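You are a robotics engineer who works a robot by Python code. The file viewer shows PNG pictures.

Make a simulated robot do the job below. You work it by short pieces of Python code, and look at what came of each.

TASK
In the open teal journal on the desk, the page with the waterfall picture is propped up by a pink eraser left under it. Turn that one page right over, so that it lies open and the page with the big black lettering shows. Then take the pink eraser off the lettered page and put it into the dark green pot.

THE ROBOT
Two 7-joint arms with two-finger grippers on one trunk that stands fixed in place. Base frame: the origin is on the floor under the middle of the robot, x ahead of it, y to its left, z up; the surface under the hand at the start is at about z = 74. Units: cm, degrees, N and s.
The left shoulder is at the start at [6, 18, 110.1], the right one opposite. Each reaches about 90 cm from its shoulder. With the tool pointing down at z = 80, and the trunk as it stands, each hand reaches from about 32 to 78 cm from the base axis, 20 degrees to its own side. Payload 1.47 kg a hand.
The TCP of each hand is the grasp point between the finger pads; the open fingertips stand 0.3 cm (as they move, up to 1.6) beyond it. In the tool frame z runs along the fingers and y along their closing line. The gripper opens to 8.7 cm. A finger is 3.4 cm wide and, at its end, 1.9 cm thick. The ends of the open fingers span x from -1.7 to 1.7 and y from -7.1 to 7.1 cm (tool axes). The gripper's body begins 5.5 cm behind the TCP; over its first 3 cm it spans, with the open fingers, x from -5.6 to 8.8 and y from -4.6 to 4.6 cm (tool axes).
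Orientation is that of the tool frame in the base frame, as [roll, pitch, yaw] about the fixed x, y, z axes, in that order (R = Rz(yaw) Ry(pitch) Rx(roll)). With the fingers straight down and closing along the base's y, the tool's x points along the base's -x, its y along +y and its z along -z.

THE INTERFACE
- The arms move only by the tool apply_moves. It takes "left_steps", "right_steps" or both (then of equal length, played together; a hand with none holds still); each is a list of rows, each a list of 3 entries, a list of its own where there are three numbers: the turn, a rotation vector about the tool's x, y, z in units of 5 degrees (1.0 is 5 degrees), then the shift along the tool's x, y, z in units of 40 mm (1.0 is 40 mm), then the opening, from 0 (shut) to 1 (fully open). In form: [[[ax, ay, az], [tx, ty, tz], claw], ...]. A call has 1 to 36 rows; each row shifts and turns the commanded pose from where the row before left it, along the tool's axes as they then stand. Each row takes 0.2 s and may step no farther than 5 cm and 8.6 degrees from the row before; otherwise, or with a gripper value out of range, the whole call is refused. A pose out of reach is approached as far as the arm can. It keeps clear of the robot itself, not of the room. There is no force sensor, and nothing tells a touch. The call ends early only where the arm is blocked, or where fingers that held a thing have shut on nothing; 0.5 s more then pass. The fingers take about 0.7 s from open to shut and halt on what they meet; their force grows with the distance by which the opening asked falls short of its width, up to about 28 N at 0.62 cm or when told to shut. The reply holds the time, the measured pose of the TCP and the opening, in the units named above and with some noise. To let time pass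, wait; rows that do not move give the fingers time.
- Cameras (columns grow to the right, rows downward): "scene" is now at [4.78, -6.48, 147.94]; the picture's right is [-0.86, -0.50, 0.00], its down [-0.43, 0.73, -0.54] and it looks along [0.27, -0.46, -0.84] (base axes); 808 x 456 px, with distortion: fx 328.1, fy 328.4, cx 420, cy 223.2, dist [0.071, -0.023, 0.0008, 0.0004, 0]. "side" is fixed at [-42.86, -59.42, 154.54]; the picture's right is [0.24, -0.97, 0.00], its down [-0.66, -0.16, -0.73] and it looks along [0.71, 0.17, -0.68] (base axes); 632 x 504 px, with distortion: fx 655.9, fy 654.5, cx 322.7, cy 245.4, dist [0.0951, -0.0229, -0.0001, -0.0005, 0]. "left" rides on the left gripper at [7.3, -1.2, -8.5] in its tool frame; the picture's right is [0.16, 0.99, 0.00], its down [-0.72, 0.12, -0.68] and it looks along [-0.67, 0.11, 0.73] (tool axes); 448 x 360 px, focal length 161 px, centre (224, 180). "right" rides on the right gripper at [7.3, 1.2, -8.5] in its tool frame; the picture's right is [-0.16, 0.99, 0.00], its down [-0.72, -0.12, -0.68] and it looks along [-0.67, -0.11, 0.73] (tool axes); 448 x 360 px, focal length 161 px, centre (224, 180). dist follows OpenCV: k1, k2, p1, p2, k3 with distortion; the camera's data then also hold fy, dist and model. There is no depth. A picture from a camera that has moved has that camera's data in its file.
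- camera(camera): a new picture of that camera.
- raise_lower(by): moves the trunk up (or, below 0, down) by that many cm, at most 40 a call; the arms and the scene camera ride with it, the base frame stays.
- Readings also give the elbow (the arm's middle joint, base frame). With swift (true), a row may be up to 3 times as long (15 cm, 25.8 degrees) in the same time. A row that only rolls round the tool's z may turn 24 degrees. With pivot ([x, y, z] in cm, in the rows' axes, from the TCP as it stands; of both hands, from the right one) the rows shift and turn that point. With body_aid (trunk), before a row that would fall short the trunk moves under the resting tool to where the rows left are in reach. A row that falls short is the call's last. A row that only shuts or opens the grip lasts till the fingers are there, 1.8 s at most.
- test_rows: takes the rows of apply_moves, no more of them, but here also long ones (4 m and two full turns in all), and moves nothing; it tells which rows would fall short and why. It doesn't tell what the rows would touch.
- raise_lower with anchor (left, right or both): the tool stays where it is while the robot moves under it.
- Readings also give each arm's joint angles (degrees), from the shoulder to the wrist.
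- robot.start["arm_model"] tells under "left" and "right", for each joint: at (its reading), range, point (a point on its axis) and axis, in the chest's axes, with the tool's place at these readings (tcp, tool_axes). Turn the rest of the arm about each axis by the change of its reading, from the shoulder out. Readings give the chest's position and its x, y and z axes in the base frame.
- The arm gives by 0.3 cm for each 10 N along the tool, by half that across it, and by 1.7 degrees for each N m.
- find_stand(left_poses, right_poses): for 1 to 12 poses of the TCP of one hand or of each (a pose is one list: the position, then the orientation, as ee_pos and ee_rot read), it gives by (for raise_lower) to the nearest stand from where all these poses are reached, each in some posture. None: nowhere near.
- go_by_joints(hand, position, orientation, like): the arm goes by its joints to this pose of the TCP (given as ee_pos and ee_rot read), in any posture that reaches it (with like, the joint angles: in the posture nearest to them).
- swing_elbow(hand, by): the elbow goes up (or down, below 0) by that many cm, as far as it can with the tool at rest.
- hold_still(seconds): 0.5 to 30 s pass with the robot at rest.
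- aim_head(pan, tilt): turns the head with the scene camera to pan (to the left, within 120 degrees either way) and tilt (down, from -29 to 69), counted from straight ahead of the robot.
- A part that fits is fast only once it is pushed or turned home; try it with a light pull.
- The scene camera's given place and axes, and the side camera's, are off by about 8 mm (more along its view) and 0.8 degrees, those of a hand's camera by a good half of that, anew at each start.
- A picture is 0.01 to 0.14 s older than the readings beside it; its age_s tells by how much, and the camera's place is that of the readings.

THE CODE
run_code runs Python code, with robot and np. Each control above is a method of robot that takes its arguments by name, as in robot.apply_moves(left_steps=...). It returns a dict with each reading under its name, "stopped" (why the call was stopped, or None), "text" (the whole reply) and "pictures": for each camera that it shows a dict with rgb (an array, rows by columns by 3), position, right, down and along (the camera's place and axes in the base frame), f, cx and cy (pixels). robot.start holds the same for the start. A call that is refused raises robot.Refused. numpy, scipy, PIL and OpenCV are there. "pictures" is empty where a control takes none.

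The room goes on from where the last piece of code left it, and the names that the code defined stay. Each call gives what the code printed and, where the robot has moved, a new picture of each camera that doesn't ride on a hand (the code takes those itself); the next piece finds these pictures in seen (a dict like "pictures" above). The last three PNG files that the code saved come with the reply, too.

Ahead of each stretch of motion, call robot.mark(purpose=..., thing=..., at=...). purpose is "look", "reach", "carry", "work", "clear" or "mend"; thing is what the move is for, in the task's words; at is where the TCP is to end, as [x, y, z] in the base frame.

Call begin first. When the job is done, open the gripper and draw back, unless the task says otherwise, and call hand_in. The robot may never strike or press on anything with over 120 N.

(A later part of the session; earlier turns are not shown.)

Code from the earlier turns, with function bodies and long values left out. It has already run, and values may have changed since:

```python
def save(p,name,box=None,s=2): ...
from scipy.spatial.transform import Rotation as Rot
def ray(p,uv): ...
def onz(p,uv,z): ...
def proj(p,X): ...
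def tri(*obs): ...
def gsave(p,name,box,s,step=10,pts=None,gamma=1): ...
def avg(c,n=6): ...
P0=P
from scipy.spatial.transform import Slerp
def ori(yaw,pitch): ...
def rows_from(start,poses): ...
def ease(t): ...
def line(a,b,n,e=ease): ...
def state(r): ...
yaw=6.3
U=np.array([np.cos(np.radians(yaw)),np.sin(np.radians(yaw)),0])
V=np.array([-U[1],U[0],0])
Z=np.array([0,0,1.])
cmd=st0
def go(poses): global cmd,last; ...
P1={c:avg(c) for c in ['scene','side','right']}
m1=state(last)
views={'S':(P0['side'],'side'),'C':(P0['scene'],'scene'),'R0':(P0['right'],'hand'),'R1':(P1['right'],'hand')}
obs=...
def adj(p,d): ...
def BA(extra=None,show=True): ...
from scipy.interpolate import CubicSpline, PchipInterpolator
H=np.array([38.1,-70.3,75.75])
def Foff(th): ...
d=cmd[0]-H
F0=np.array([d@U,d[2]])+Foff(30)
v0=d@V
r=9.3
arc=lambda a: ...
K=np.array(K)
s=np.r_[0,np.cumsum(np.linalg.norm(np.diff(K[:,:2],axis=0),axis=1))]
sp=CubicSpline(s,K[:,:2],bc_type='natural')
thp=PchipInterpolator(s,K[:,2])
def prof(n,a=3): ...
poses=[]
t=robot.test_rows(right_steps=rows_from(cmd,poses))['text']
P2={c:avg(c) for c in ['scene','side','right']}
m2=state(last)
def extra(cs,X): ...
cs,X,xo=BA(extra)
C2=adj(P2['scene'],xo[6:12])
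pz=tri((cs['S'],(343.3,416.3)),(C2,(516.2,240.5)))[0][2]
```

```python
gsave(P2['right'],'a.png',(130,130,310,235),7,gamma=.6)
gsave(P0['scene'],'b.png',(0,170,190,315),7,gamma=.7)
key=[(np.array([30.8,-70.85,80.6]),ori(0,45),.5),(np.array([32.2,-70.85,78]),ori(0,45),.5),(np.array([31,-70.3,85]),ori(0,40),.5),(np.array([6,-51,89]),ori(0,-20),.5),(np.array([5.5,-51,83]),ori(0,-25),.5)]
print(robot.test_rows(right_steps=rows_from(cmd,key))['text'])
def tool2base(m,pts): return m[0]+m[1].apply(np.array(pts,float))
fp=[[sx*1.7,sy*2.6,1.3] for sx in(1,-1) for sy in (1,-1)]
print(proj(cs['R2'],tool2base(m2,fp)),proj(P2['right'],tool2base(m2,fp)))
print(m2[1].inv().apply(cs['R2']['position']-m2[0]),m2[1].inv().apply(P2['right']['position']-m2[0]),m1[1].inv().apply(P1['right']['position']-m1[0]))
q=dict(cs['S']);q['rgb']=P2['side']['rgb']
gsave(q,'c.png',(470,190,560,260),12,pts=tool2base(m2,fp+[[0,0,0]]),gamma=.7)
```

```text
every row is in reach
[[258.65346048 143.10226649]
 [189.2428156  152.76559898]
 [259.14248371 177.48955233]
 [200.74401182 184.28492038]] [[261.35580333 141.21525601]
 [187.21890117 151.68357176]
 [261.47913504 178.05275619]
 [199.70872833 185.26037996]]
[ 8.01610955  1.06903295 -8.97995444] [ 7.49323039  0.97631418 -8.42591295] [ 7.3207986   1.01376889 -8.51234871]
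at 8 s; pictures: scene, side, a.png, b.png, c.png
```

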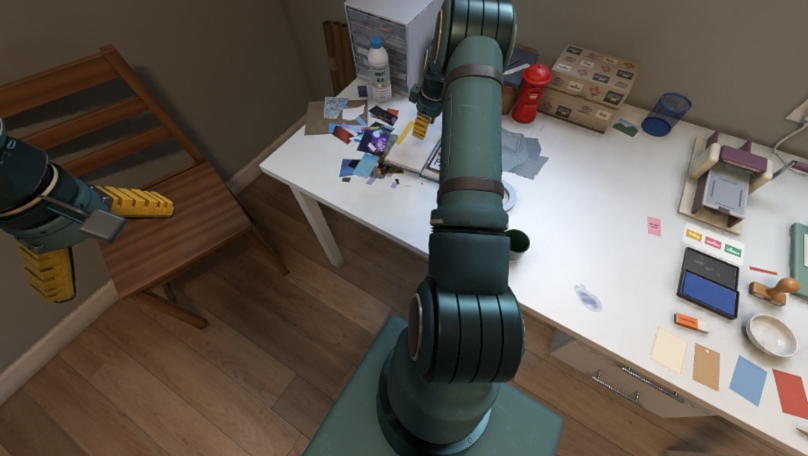

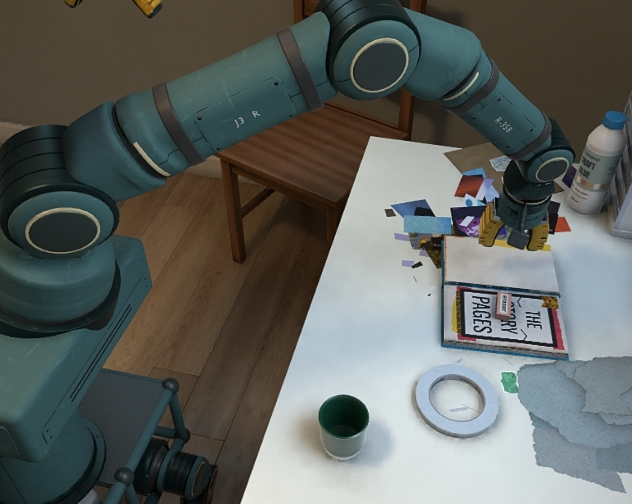

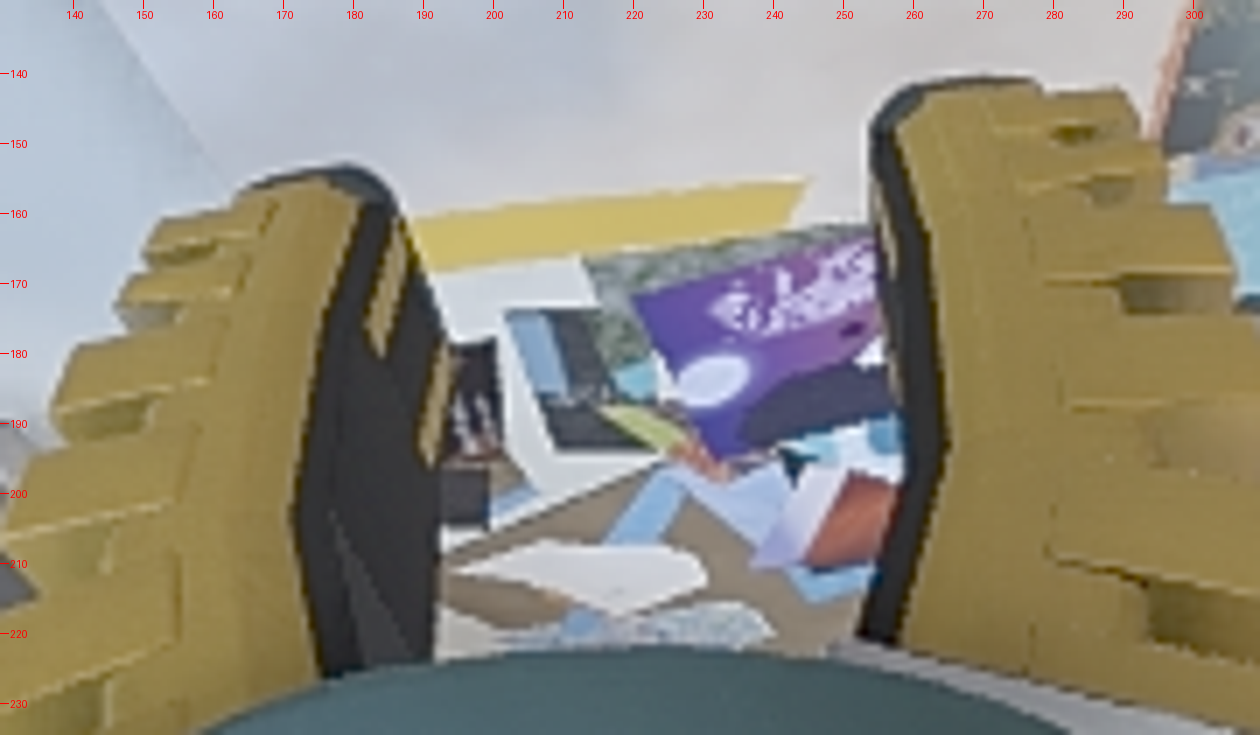

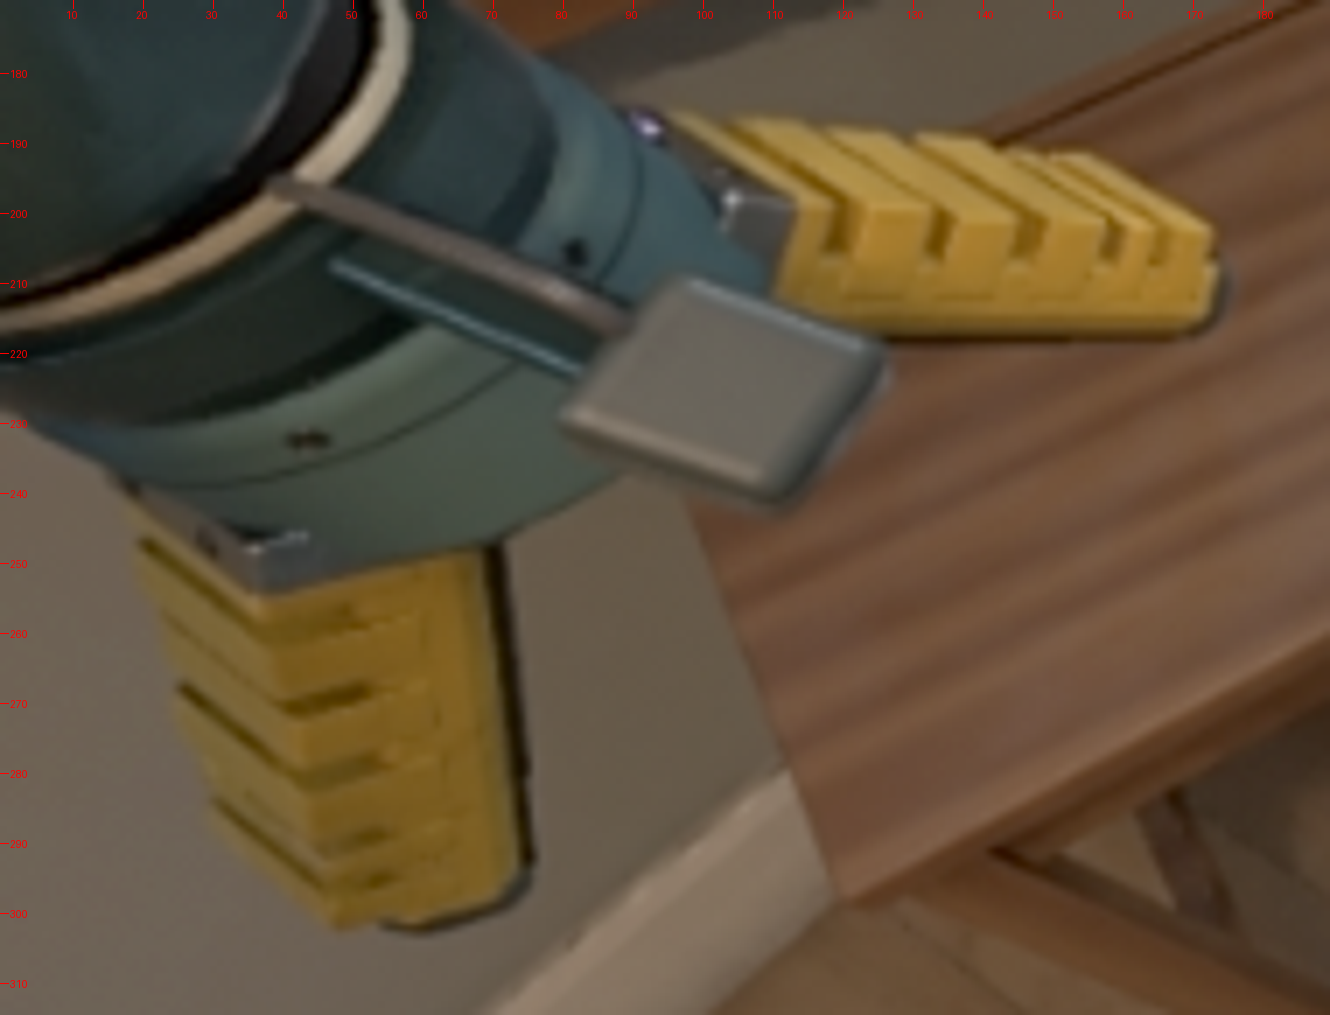

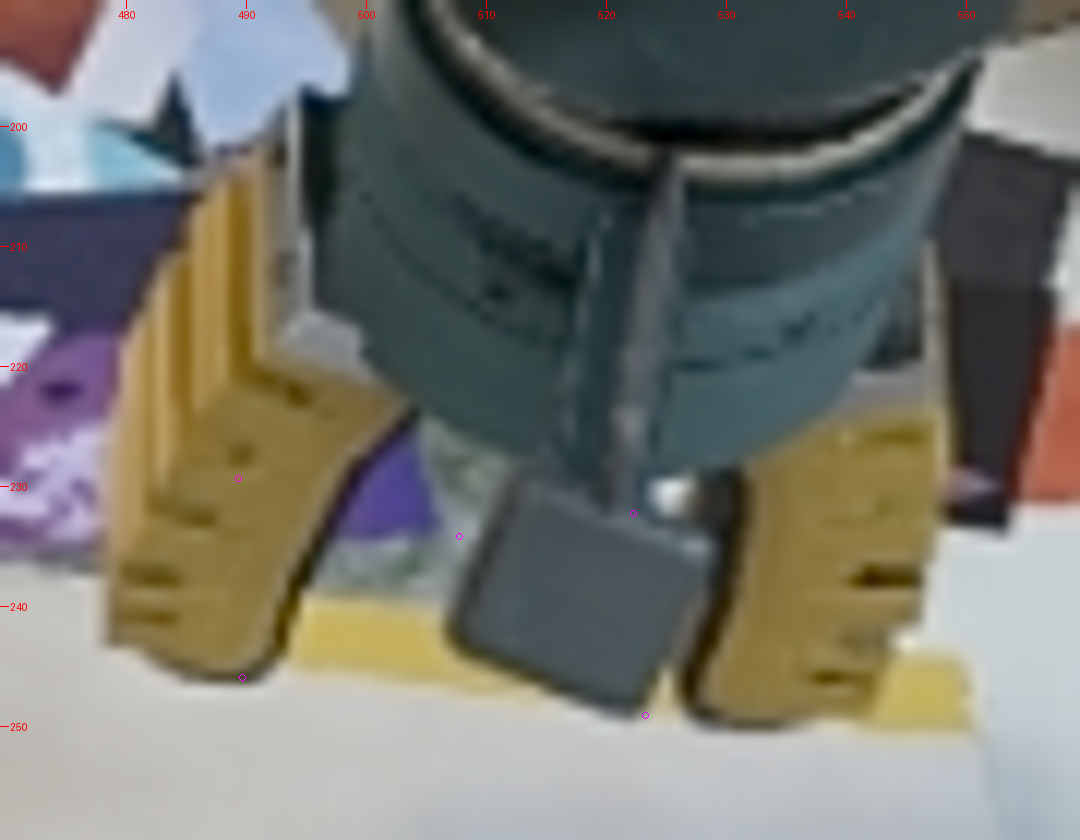

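```python
c2=cmd
mount=np.array([7.3,1.15,-8.5])
t2=(P2['right']['position']-c2[1].apply(mount),c2[1]); print(t2[0],c2[0],m2[0])
obs['f_in_n']={'S':(492.3,244.8),'R2':(255.7,144.2)}
obs['f_in_f']={'S':(527.3,249),'R2':(183.3,155.3)}
obs['f_out_n']={'S':(478,243),'R2':(289.5,142.3),'C':(422,139.3)}
obs['f_out_f']={'S':(542.3,250),'R2':(151.3,161)}
def extra2(cs,X):
    r=extra(cs,X)
    for k in ['in','out']:
        a,b=[t2[1].inv().apply(X['f_%s_%s'%(k,s)]-t2[0]) for s in 'nf']
        r+=[(a[0]-1.7)/.08,(b[0]-1.7)/.08,(a[1]+b[1])/.1,(a[2]-b[2])/.05]
    return r
cs,X,xo=BA(extra2,False)
for n in X:
    if n.startswith('f_'): print(n,t2[1].inv().apply(X[n]-t2[0]).round(2))
    if n.startswith('er') or n.startswith('L_'): print(n,X[n].round(2))
C2=adj(P2['scene'],xo[6:12])
print('pot rim',tri((cs['S'],(343.3,416.3)),(C2,(516.2,240.5))))
```

```text
[ 40.85087971 -69.88873687  84.53907461] [ 40.81369509 -69.79919013  84.65761358] [ 41.03 -69.71  84.68]
cost 33.373477187013705 144 off [-0.05 -0.08  0.15  0.29  0.14 -0.51 -0.24 -0.02 -0.4  -0.2   0.1  -0.17
  0.16 -0.08 -0.77 -0.25  0.14  0.01] table 73.88 0.17
L_in_near [ 26.71 -65.31  75.46]
L_in_far [ 28.13 -78.33  75.45]
L_red_near [ 25.33 -64.36  75.47]
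L_red_far [ 27.33 -79.95  75.47]
L_chev [ 28.6  -74.48  75.45]
er_bn [ 31.   -69.62  75.49]
er_bf [ 31.04 -71.68  75.47]
er_tn [ 30.92 -69.61  76.72]
er_tf [ 30.91 -71.7   76.72]
L_in_sp [ 35.79 -64.4   75.42]
L_chev2 [ 35.7  -72.97  75.48]
L_P [ 34.89 -65.79  75.44]
L_red_sp [ 36.95 -65.5   75.44]
er_sn [ 35.82 -69.59  76.72]
er_sf [ 35.83 -71.75  76.73]
f_in_n [1.71 2.67 0.78]
f_in_f [ 1.66 -2.62  0.78]
f_out_n [1.69 4.87 0.48]
f_out_f [ 1.74 -4.94  0.49]
pot rim (array([  4.53, -50.86,  80.15]), [0.09, 0.09])
at 8 s; pictures: none, as the robot has not moved
```

```python
G=np.array([32.65,-70.67,77.85])
robot.mark(purpose='reach',thing='pink eraser',at=[float(x) for x in G])
def bez(a,ctrl,b,es,re=None):
    Pn=[np.array(a[0],float)]+[np.array(c,float) for c in ctrl]+[np.array(b[0],float)]
    def at(t):
        Q=Pn
        while len(Q)>1: Q=[(1-t)*Q[i]+t*Q[i+1] for i in range(len(Q)-1)]
        return Q[0]
    ts=np.linspace(0,1,300); pp=np.array([at(t) for t in ts]); s=np.r_[0,np.cumsum(np.linalg.norm(np.diff(pp,axis=0),axis=1))]; s/=s[-1]
    sl=Slerp([0,1],Rot.concatenate([a[1],b[1]]))
    re=es if re is None else re
    return [(at(np.interp(e,s,ts)),sl(float(np.clip(k,0,1))),a[2]+(b[2]-a[2])*e) for e,k in zip(es,re)]
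poses=bez(cmd,[[32.8,-70.6,84.8]],(np.array([32.4,-70.67,80.2]),ori(0,42),.45),prof(8))
go(poses); c3=cmd
P3={c:avg(c) for c in ['scene','side','right']}; m3=state(last)
E=np.array([X[n] for n in X if n.startswith('er')])
gsave(adj(P3['right'],xo[12:18]),'a.png',(130,70,320,220),7,gamma=.7,pts=E)
gsave(P3['side'],'b.png',(430,240,590,370),7,gamma=.8)
gsave(P3['scene'],'c.png',(400,110,500,200),10)
```

```text
stopped None t 9.9 meas [ 32.43 -70.55  80.31] [-179.7, 41.9, -179.9] gap 4.08 err [0.03 0.12 0.11] [ 0.23  0.1  -0.07] elbow [4.23, -53.29, 119.59] [97.3, 50.2, 33.5, 85.9, 30.6, 26.3, -113.1] [3.01, -0.1, 110.01]
at 10 s; pictures: scene, side, a.png, b.png, c.png
```

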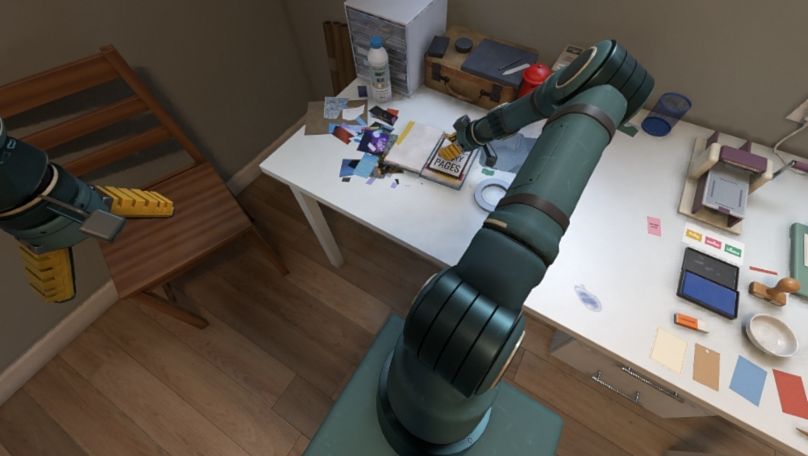

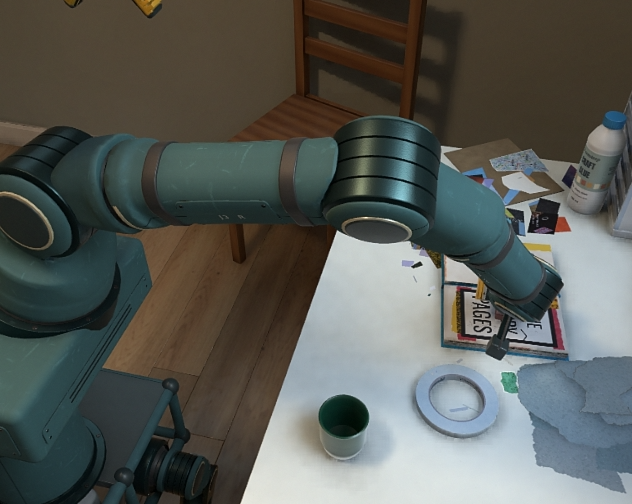

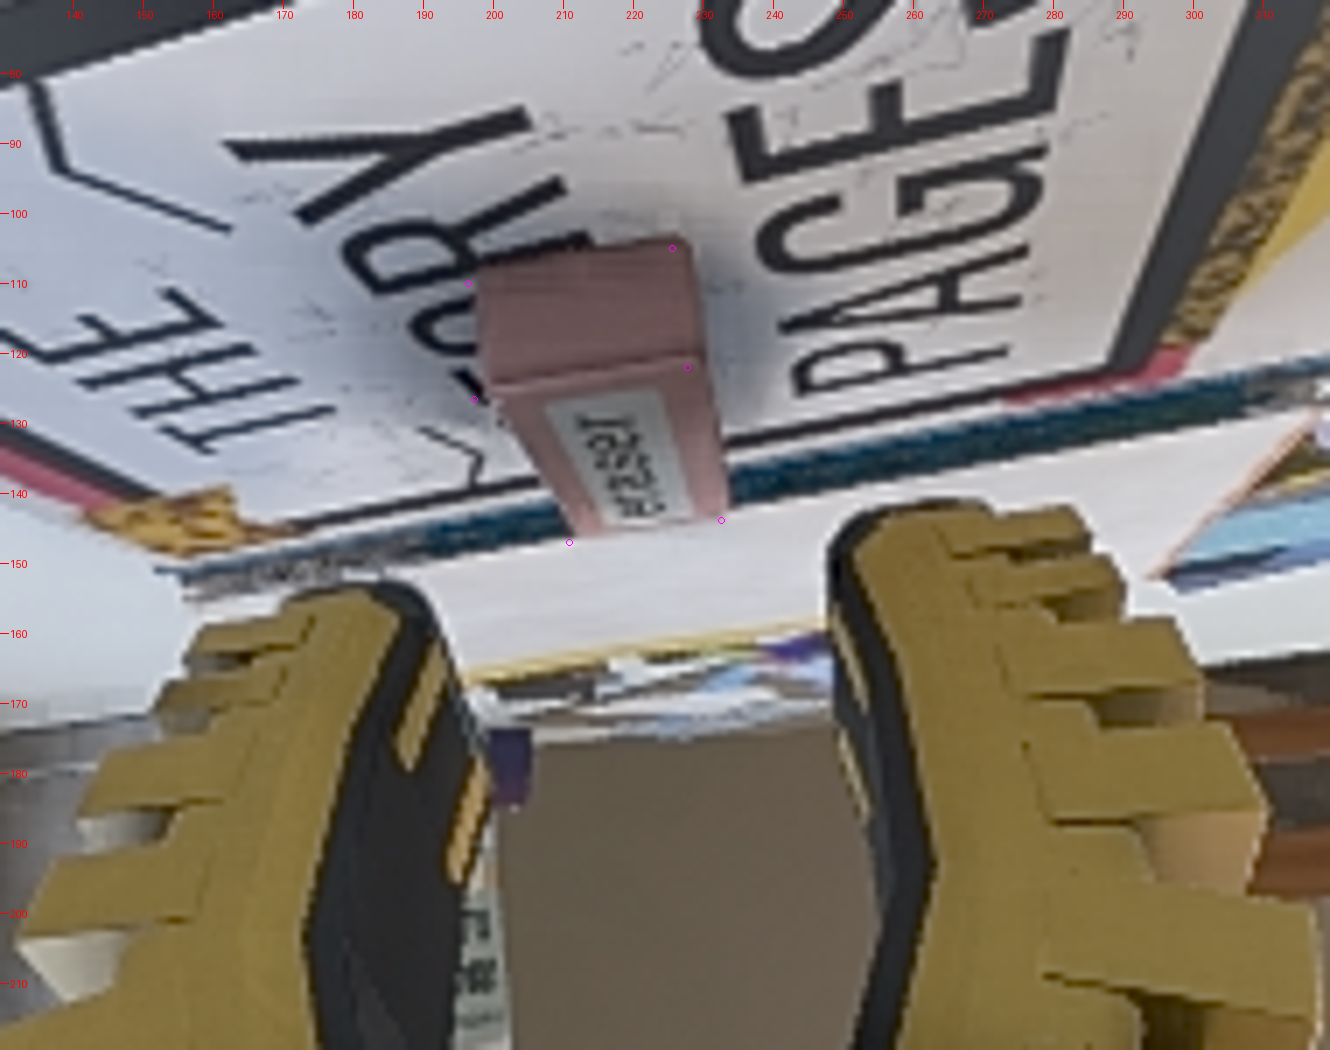

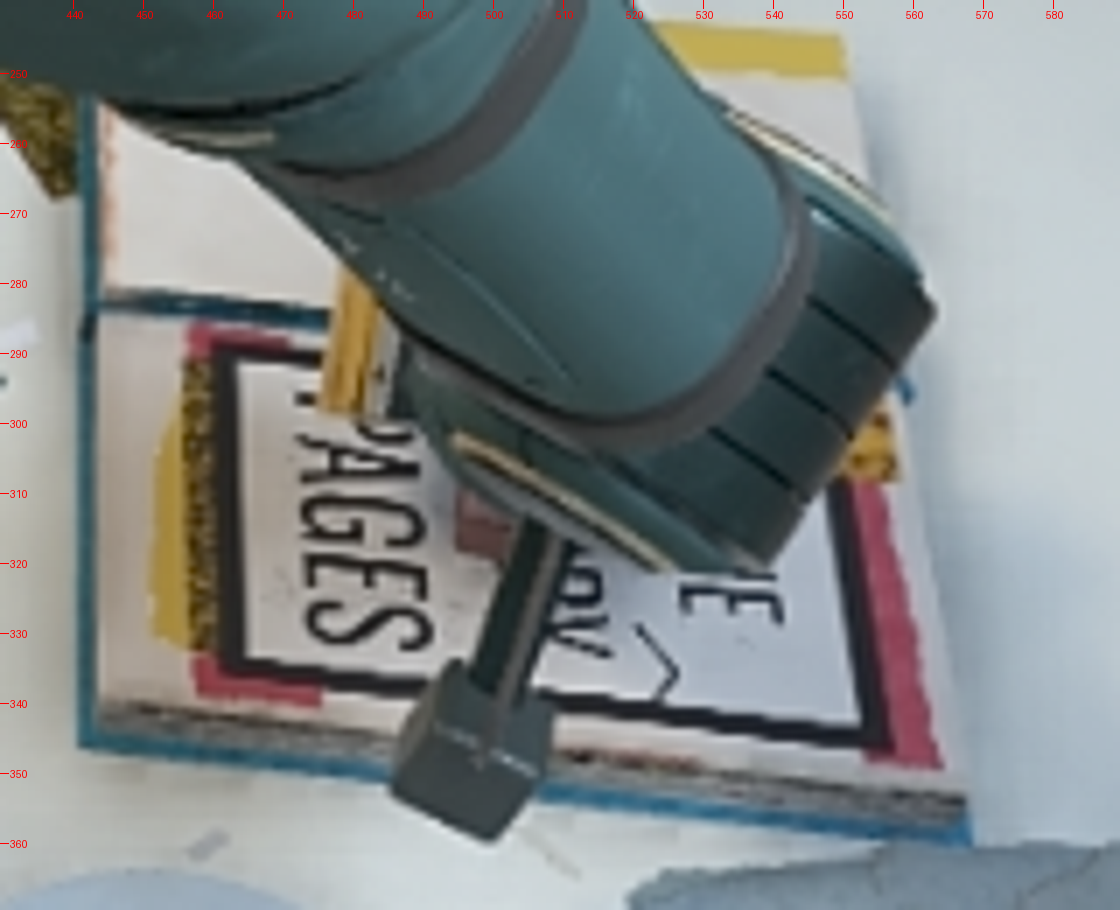

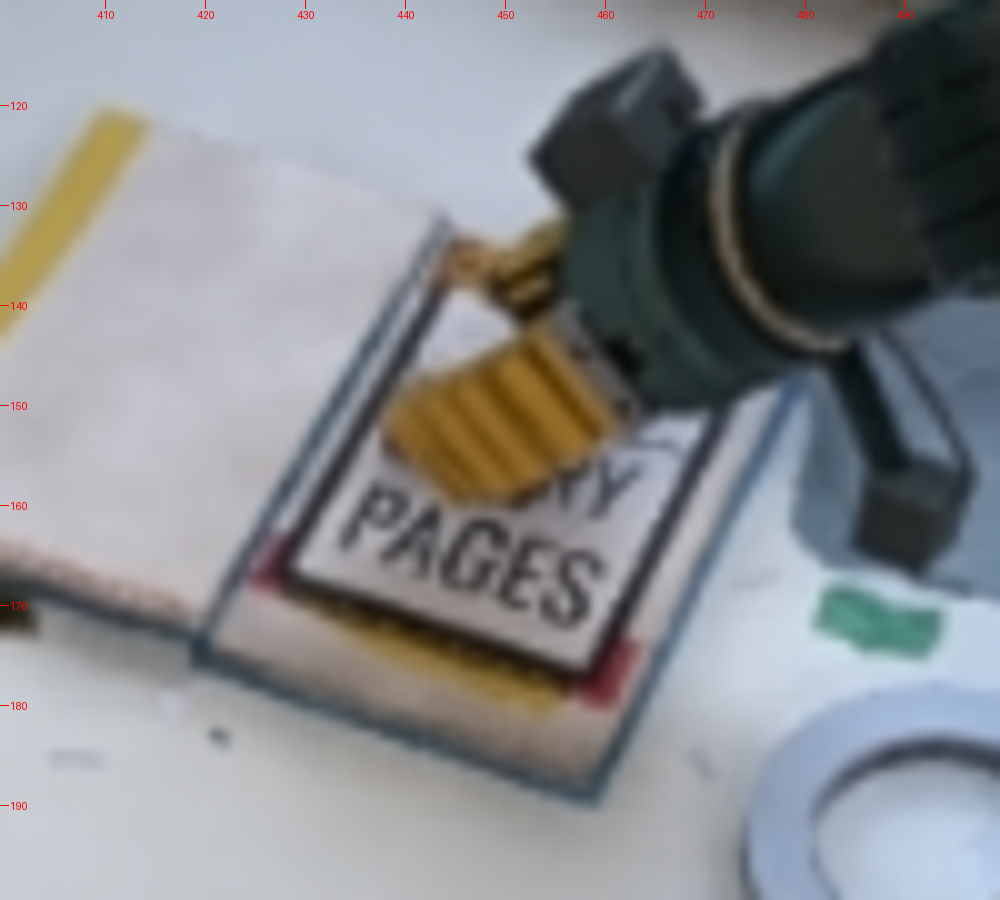

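```python
views['R3']=(P3['right'],'hand')
for n,uv in {'er_bn':(227.8,103.2),'er_bf':(197,108),'er_tn':(230,120),'er_tf':(198.5,124.8),'er_sn':(234,143.3),'er_sf':(211.8,146.2),'L_chev':(137.8,93.8),'L_chev2':(197.8,135),'L_in_sp':(287.6,121.3),'L_P':(273.3,119.6)}.items(): obs[n]['R3']=uv
obs['L_in_sp']['C']=(428.7,166.7)
cs,X,xo=BA(extra2,False)
for n in X:
    if n.startswith('er') or n.startswith('L_'): print(n,X[n].round(2))
t3=(P3['right']['position']-c3[1].apply(mount),c3[1]); print(t3[0],c3[0],m3[0])
def onplane(p,uv,pt,n):
    o,v=ray(p,uv); return o+v*((pt-o)@n)/(v@n)
nx=c3[1].apply([1,0,0])
for uv in [(181,152.4),(262,140.9),(190.5,157),(247.7,148)]:
    b=onplane(cs['R3'],uv,t3[0]+1.7*nx,nx); print(b.round(2),c3[1].inv().apply(b-t3[0]).round(2))
```

```text
cost 37.433558769715155 166 off [ 0.03 -0.09  0.29  0.26  0.1  -0.49 -0.27 -0.04 -0.23 -0.23  0.09 -0.19
  0.12 -0.13 -0.65 -0.21  0.21  0.04] table 73.77 0.14
L_in_near [ 26.78 -65.3   75.33]
L_in_far [ 28.2  -78.32  75.31]
L_red_near [ 25.4  -64.34  75.34]
L_red_far [ 27.4  -79.94  75.34]
L_chev [ 28.71 -74.46  75.31]
er_bn [ 31.08 -69.57  75.35]
er_bf [ 31.09 -71.7   75.32]
er_tn [ 30.96 -69.55  76.6 ]
er_tf [ 30.94 -71.68  76.6 ]
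L_in_sp [ 35.84 -64.36  75.27]
L_chev2 [ 35.75 -72.97  75.34]
L_P [ 34.94 -65.79  75.3 ]
L_red_sp [ 37.   -65.49  75.3 ]
er_sn [ 35.86 -69.57  76.62]
er_sf [ 35.87 -71.73  76.62]
[ 32.44256738 -70.57        80.06792241] [ 32.4  -70.67  80.2 ] [ 32.43 -70.55  80.31]
[ 32.03 -73.46  77.99] [ 1.7  -2.89  1.27]
[ 32.05 -67.49  77.96] [1.7  3.08 1.3 ]
[ 31.5  -72.61  78.57] [ 1.7  -2.04  0.48]
[ 31.61 -68.57  78.45] [1.7  2.   0.64]
at 10 s; pictures: none, as the robot has not moved
```

```python
G=np.array([32.65,-70.7,77.9])
robot.mark(purpose='reach',thing='pink eraser',at=[float(x) for x in G])
poses=line(cmd,(G,ori(0,42),.45),4)+[(G,ori(0,42),0.)]
go(poses); c4=cmd
P4={c:avg(c) for c in ['scene','right']}; m4=state(last)
E=np.array([X[n] for n in X if n.startswith('er')])
gsave(adj(P4['right'],xo[12:18]),'a.png',(130,90,320,240),7,gamma=.7,pts=E)
gsave(P4['scene'],'c.png',(400,110,500,200),10)
```

```text
stopped None t 11.7 meas [ 32.47 -70.53  78.03] [-179.7, 41.9, -179.8] gap 1.19 err [-0.18  0.17  0.13] [ 0.17  0.1  -0.15] elbow [4.17, -54.04, 117.39] [96.9, 53.3, 33.4, 84.1, 30.0, 25.5, -114.1] [2.99, -0.06, 110.01]
at 12 s; pictures: scene, side, a.png, c.png
```

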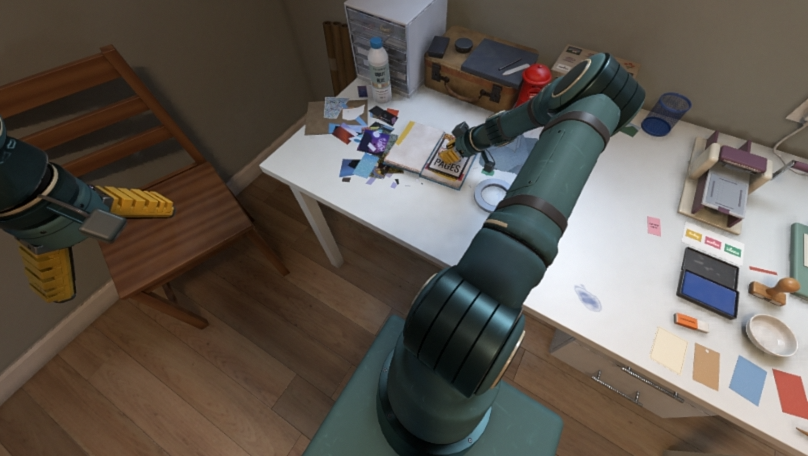

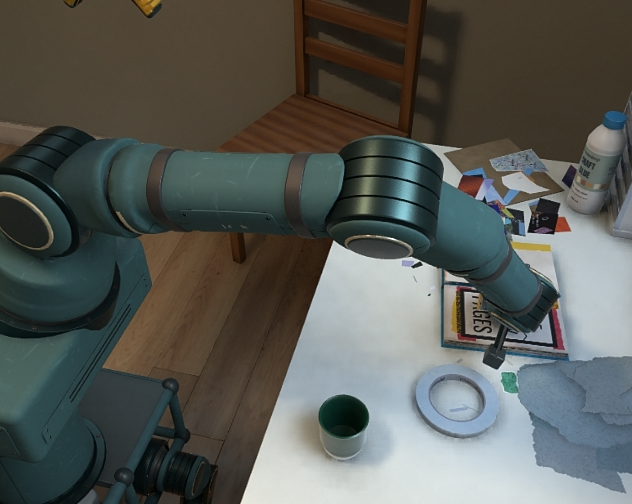

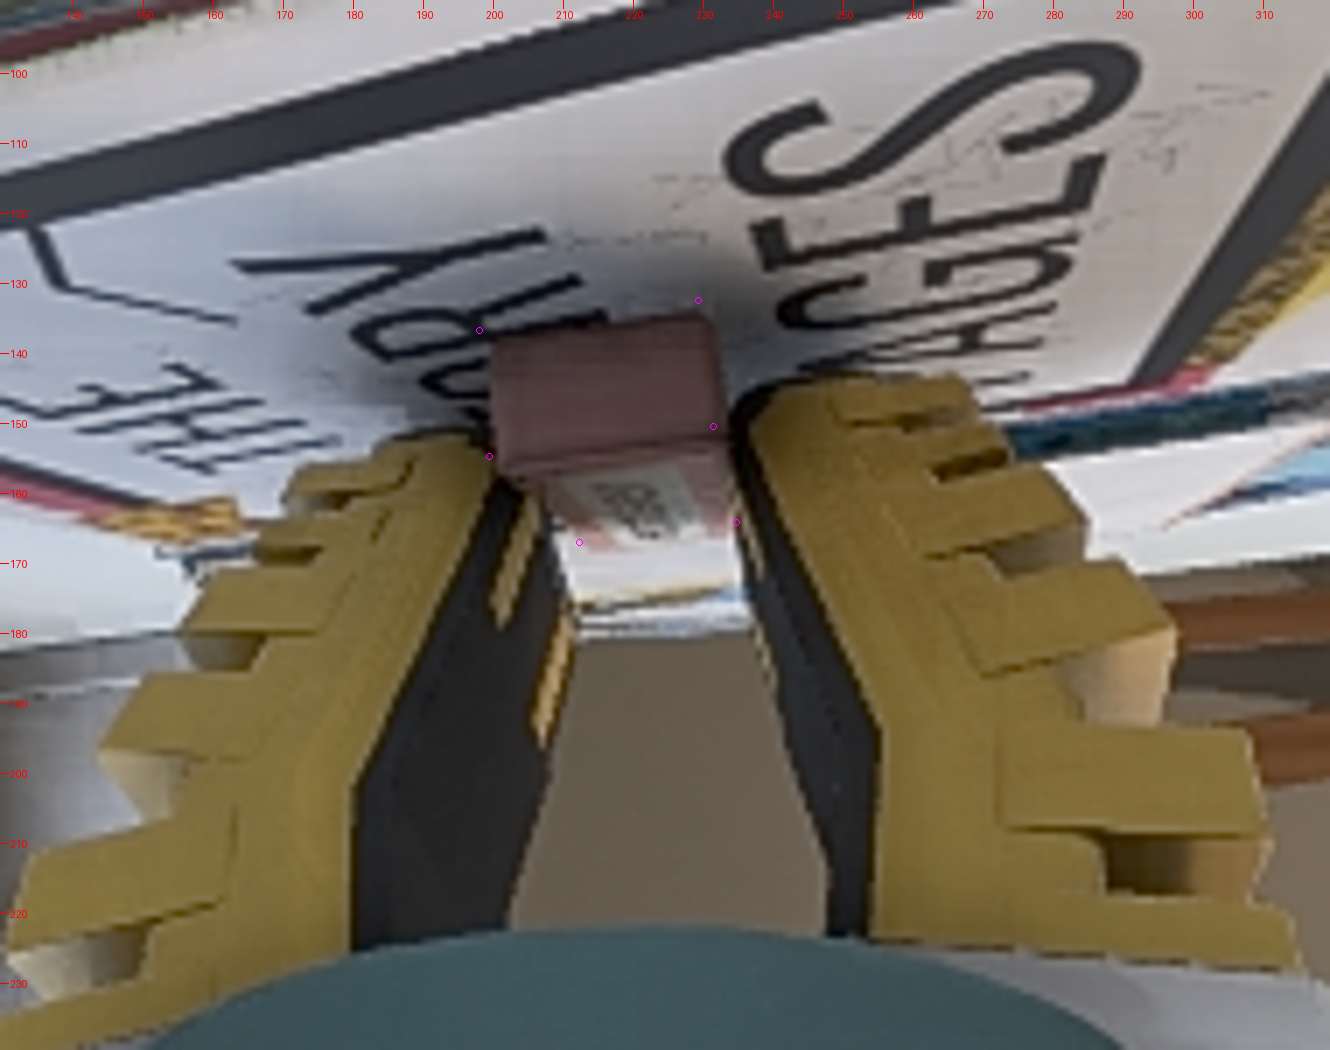

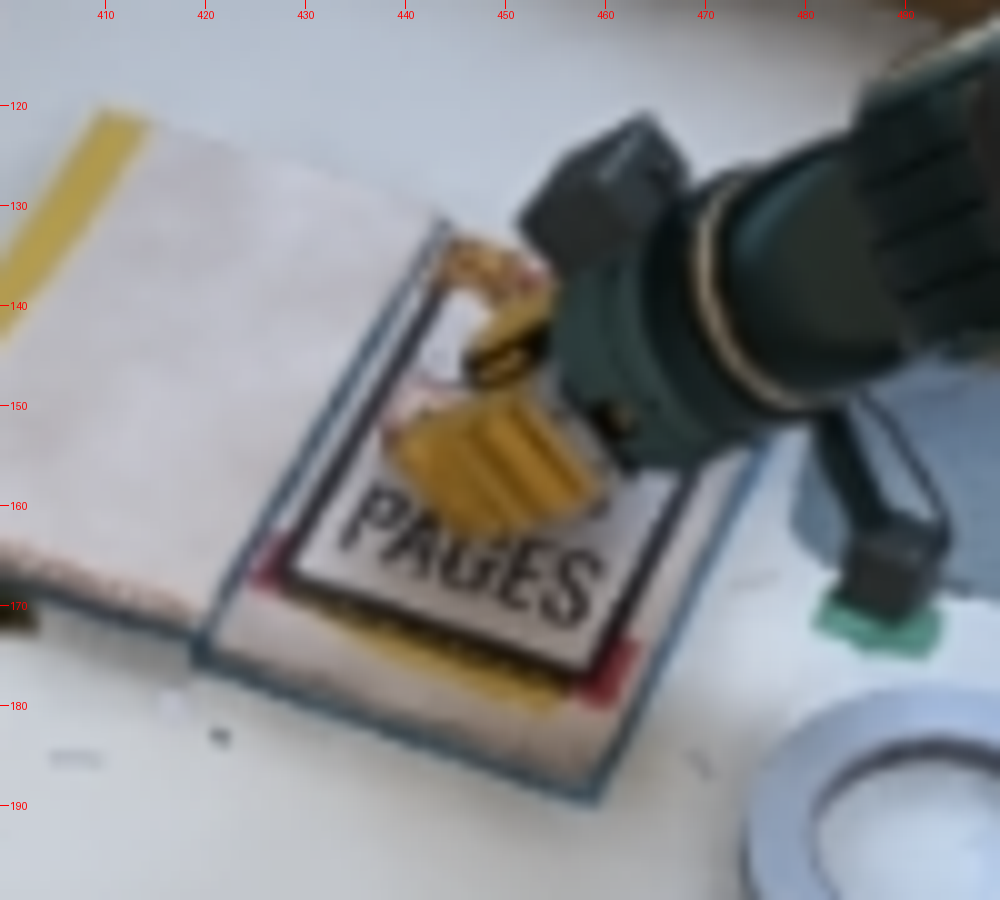

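```python
C2=adj(P2['scene'],xo[6:12])
pot=tri((cs['S'],(343.3,416.3)),(C2,(516.2,240.5)))[0]; print(pot)
Ew=np.array([[x,y,z] for x in (30.97,35.87) for y in(-69.57,-71.72) for z in (75.4,76.68)])
Et=c4[1].inv().apply(Ew-np.array([32.6,-70.6,77.85]))
Rp=ori(0,-25); off=Rp.apply(Et); print(off.round(2))
D=np.array([pot[0]-off[:,0].mean(),pot[1]-0.05,pot[2]+2.05+0.45]); print(D)
A=D+np.array([0,0,4.2])
n=17; es=prof(n,4); re=[ease(np.clip((i-1)/(n-1),0,1)) for i in range(1,n+1)]
poses=bez(cmd,[G+[0,0,14],A+[3,-2,7]],(A,Rp,0.),es,re)
for p in poses: print(p[0].round(1),p[1].as_euler('xyz',degrees=True).round(0))
t=robot.test_rows(right_steps=rows_from(cmd,poses+[(D,Rp,0.)]))['text']; print(t)
assert 'every row' in t
robot.mark(purpose='carry',thing='pink eraser',at=[float(x) for x in D])
go(poses); c5=cmd
P5={c:avg(c) for c in ['scene','side','right']}; m5=state(last)
ring=np.array([pot+3.3*np.array([np.cos(a),np.sin(a),0]) for a in np.linspace(0,2*np.pi,24,endpoint=False)])
gsave(adj(P5['right'],xo[12:18]),'a.png',(120,80,330,250),6,gamma=.7,pts=np.r_[ring,tool2base(c5,Et)])
gsave(adj(P5['side'],xo[:6]),'b.png',(270,320,420,470),7,gamma=.8,pts=tool2base(c5,Et))
```

```text
[  4.59 -50.87  80.05]
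[[-2.89  1.03  0.54]
 [-1.71  1.03  1.04]
 [-2.89 -1.12  0.54]
 [-1.71 -1.12  1.04]
 [-0.98  1.03 -3.97]
 [ 0.2   1.03 -3.47]
 [-0.98 -1.12 -3.97]
 [ 0.2  -1.12 -3.47]]
[  5.93571426 -50.92        82.55      ]
[ 32.6 -70.7  78.6] [180.  42. 180.]
[ 32.5 -70.6  80. ] [180.  41. 180.]
[ 31.9 -70.1  82.1] [180.  39. 180.]
[ 30.5 -69.1  84.4] [180.  36. 180.]
[ 28.8 -67.8  86.3] [180.  32. 180.]
[ 26.8 -66.3  87.8] [180.  26. 180.]
[ 24.6 -64.7  88.9] [180.  21. 180.]
[ 22.4 -63.   89.7] [180.  15. 180.]
[ 20.1 -61.3  90.3] [180.   9. 180.]
[ 17.8 -59.6  90.6] [180.   2. 180.]
[ 15.5 -57.9  90.7] [180.  -4. 180.]
[ 13.2 -56.2  90.6] [180.  -9. 180.]
[ 10.9 -54.5  90.2] [180. -15. 180.]
[  8.7 -52.9  89.4] [180. -19. 180.]
[  7.1 -51.7  88.3] [180. -22. 180.]
[  6.3 -51.1  87.4] [180. -24. 180.]
[  5.9 -50.9  86.8] [180. -25. 180.]
every row is in reach
stopped None t 15.5 meas [  6.11 -50.64  86.73] [180.0, -25.0, 179.9] gap 1.04 err [ 0.17  0.28 -0.02] [-0.04 -0.    0.09] elbow [14.38, -41.48, 136.78] [49.6, 19.7, -29.4, 134.3, -52.9, 24.5, -23.9] [3.03, -0.08, 110.01]
at 16 s; pictures: scene, side, a.png, b.png
```

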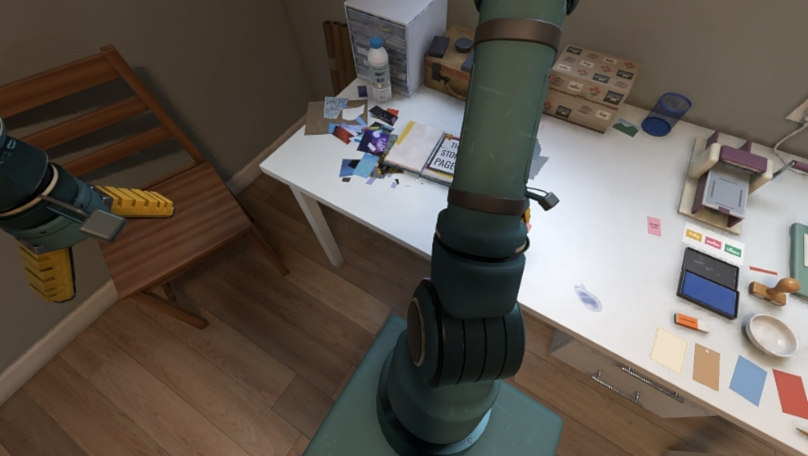

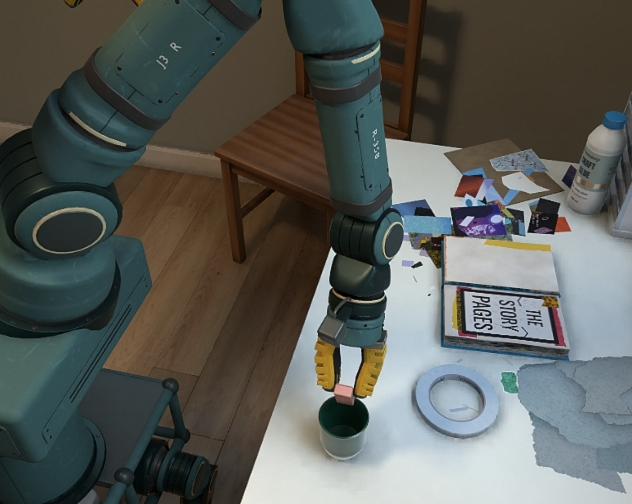

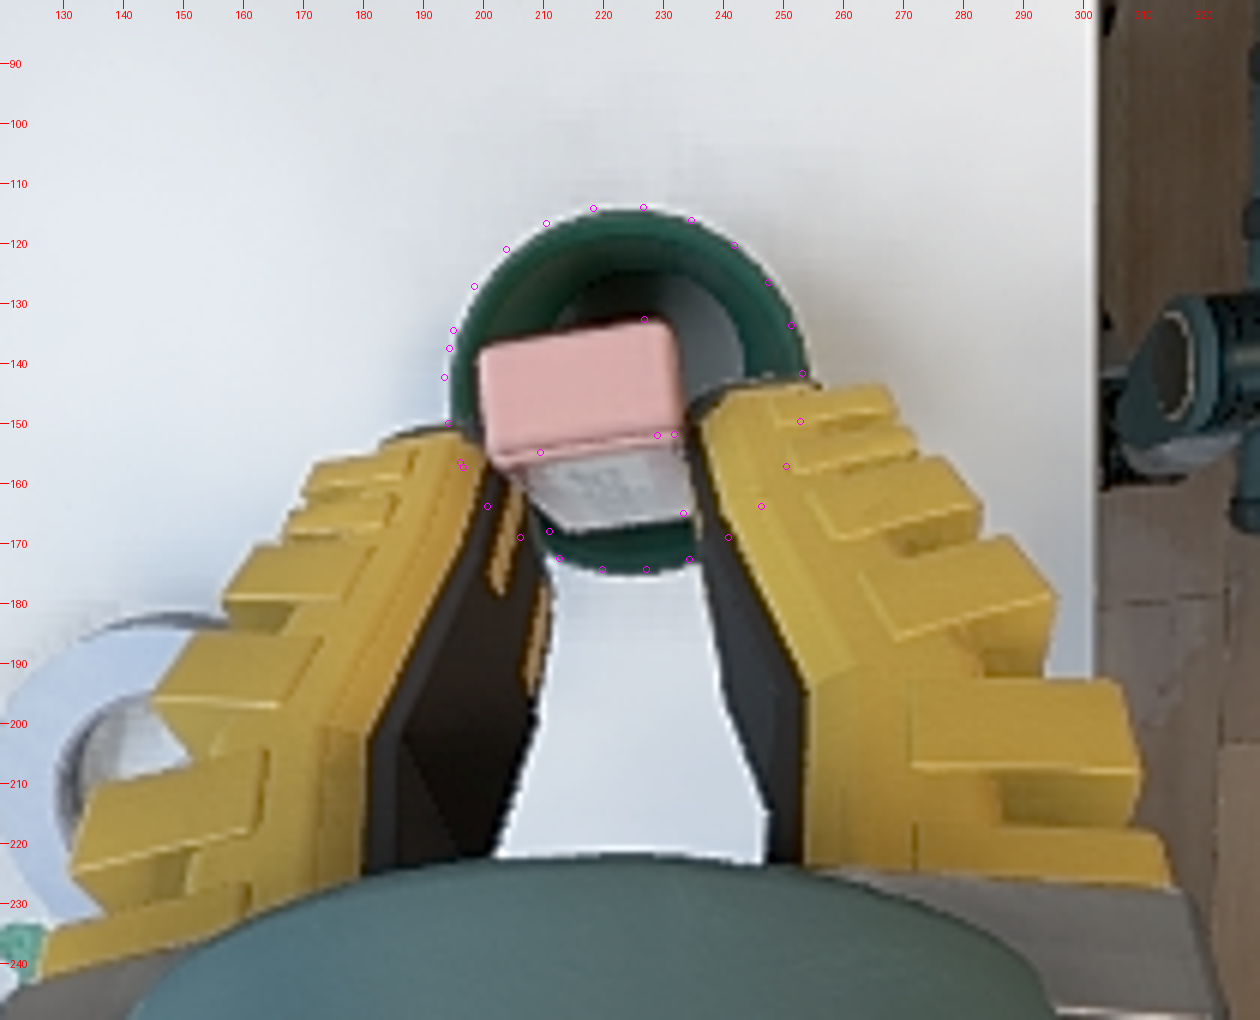

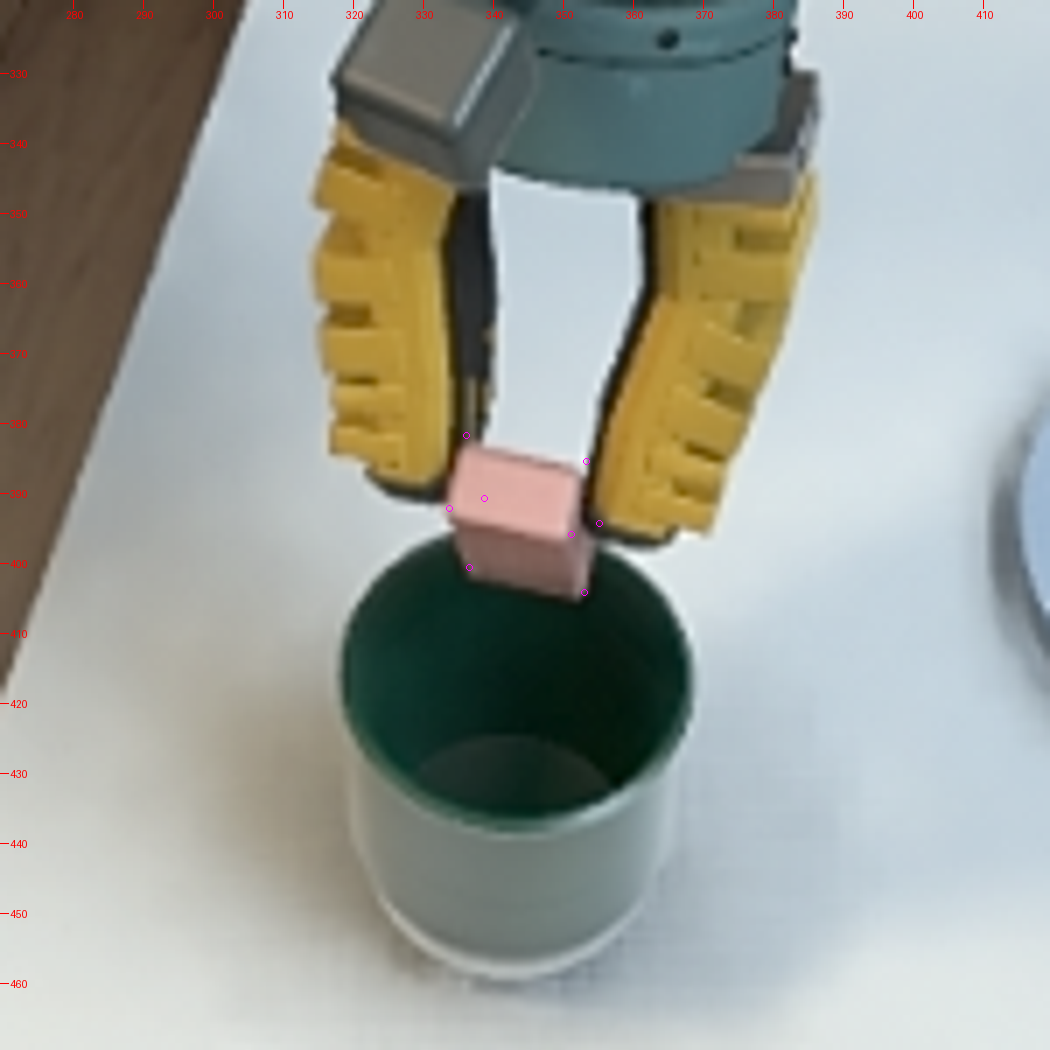

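```python
D=np.array([5.95,-50.95,82.55])
robot.mark(purpose='carry',thing='pink eraser',at=[float(x) for x in D])
go(line(cmd,(D,Rp,0.),5))
robot.mark(purpose='clear',thing='pink eraser',at=[float(x) for x in D+[4,0,13]])
end=(D+np.array([4,0,13]),ori(0,-15),1.0)
poses=[(D,Rp,.45)]+bez((D,Rp,.45),[D+[0,0,6]],end,prof(7))
t=robot.test_rows(right_steps=rows_from(cmd,poses))['text']; print(t)
P6={c:avg(c,3) for c in ['side','right']}
gsave(P6['right'],'a.png',(120,80,330,250),5,gamma=.7)
gsave(P6['side'],'b.png',(270,320,420,470),6,gamma=.8)
```

```text
stopped None t 17.0 meas [  5.99 -50.77  82.66] [179.9, -24.8, 179.7] gap 1.04 err [0.04 0.18 0.11] [-0.23 -0.2   0.27] elbow [17.96, -43.87, 133.34] [48.0, 28.8, -32.8, 132.4, -54.4, 17.1, -19.5] [2.98, -0.04, 110.03]
every row is in reach
at 17 s; pictures: scene, side, a.png, b.png
```

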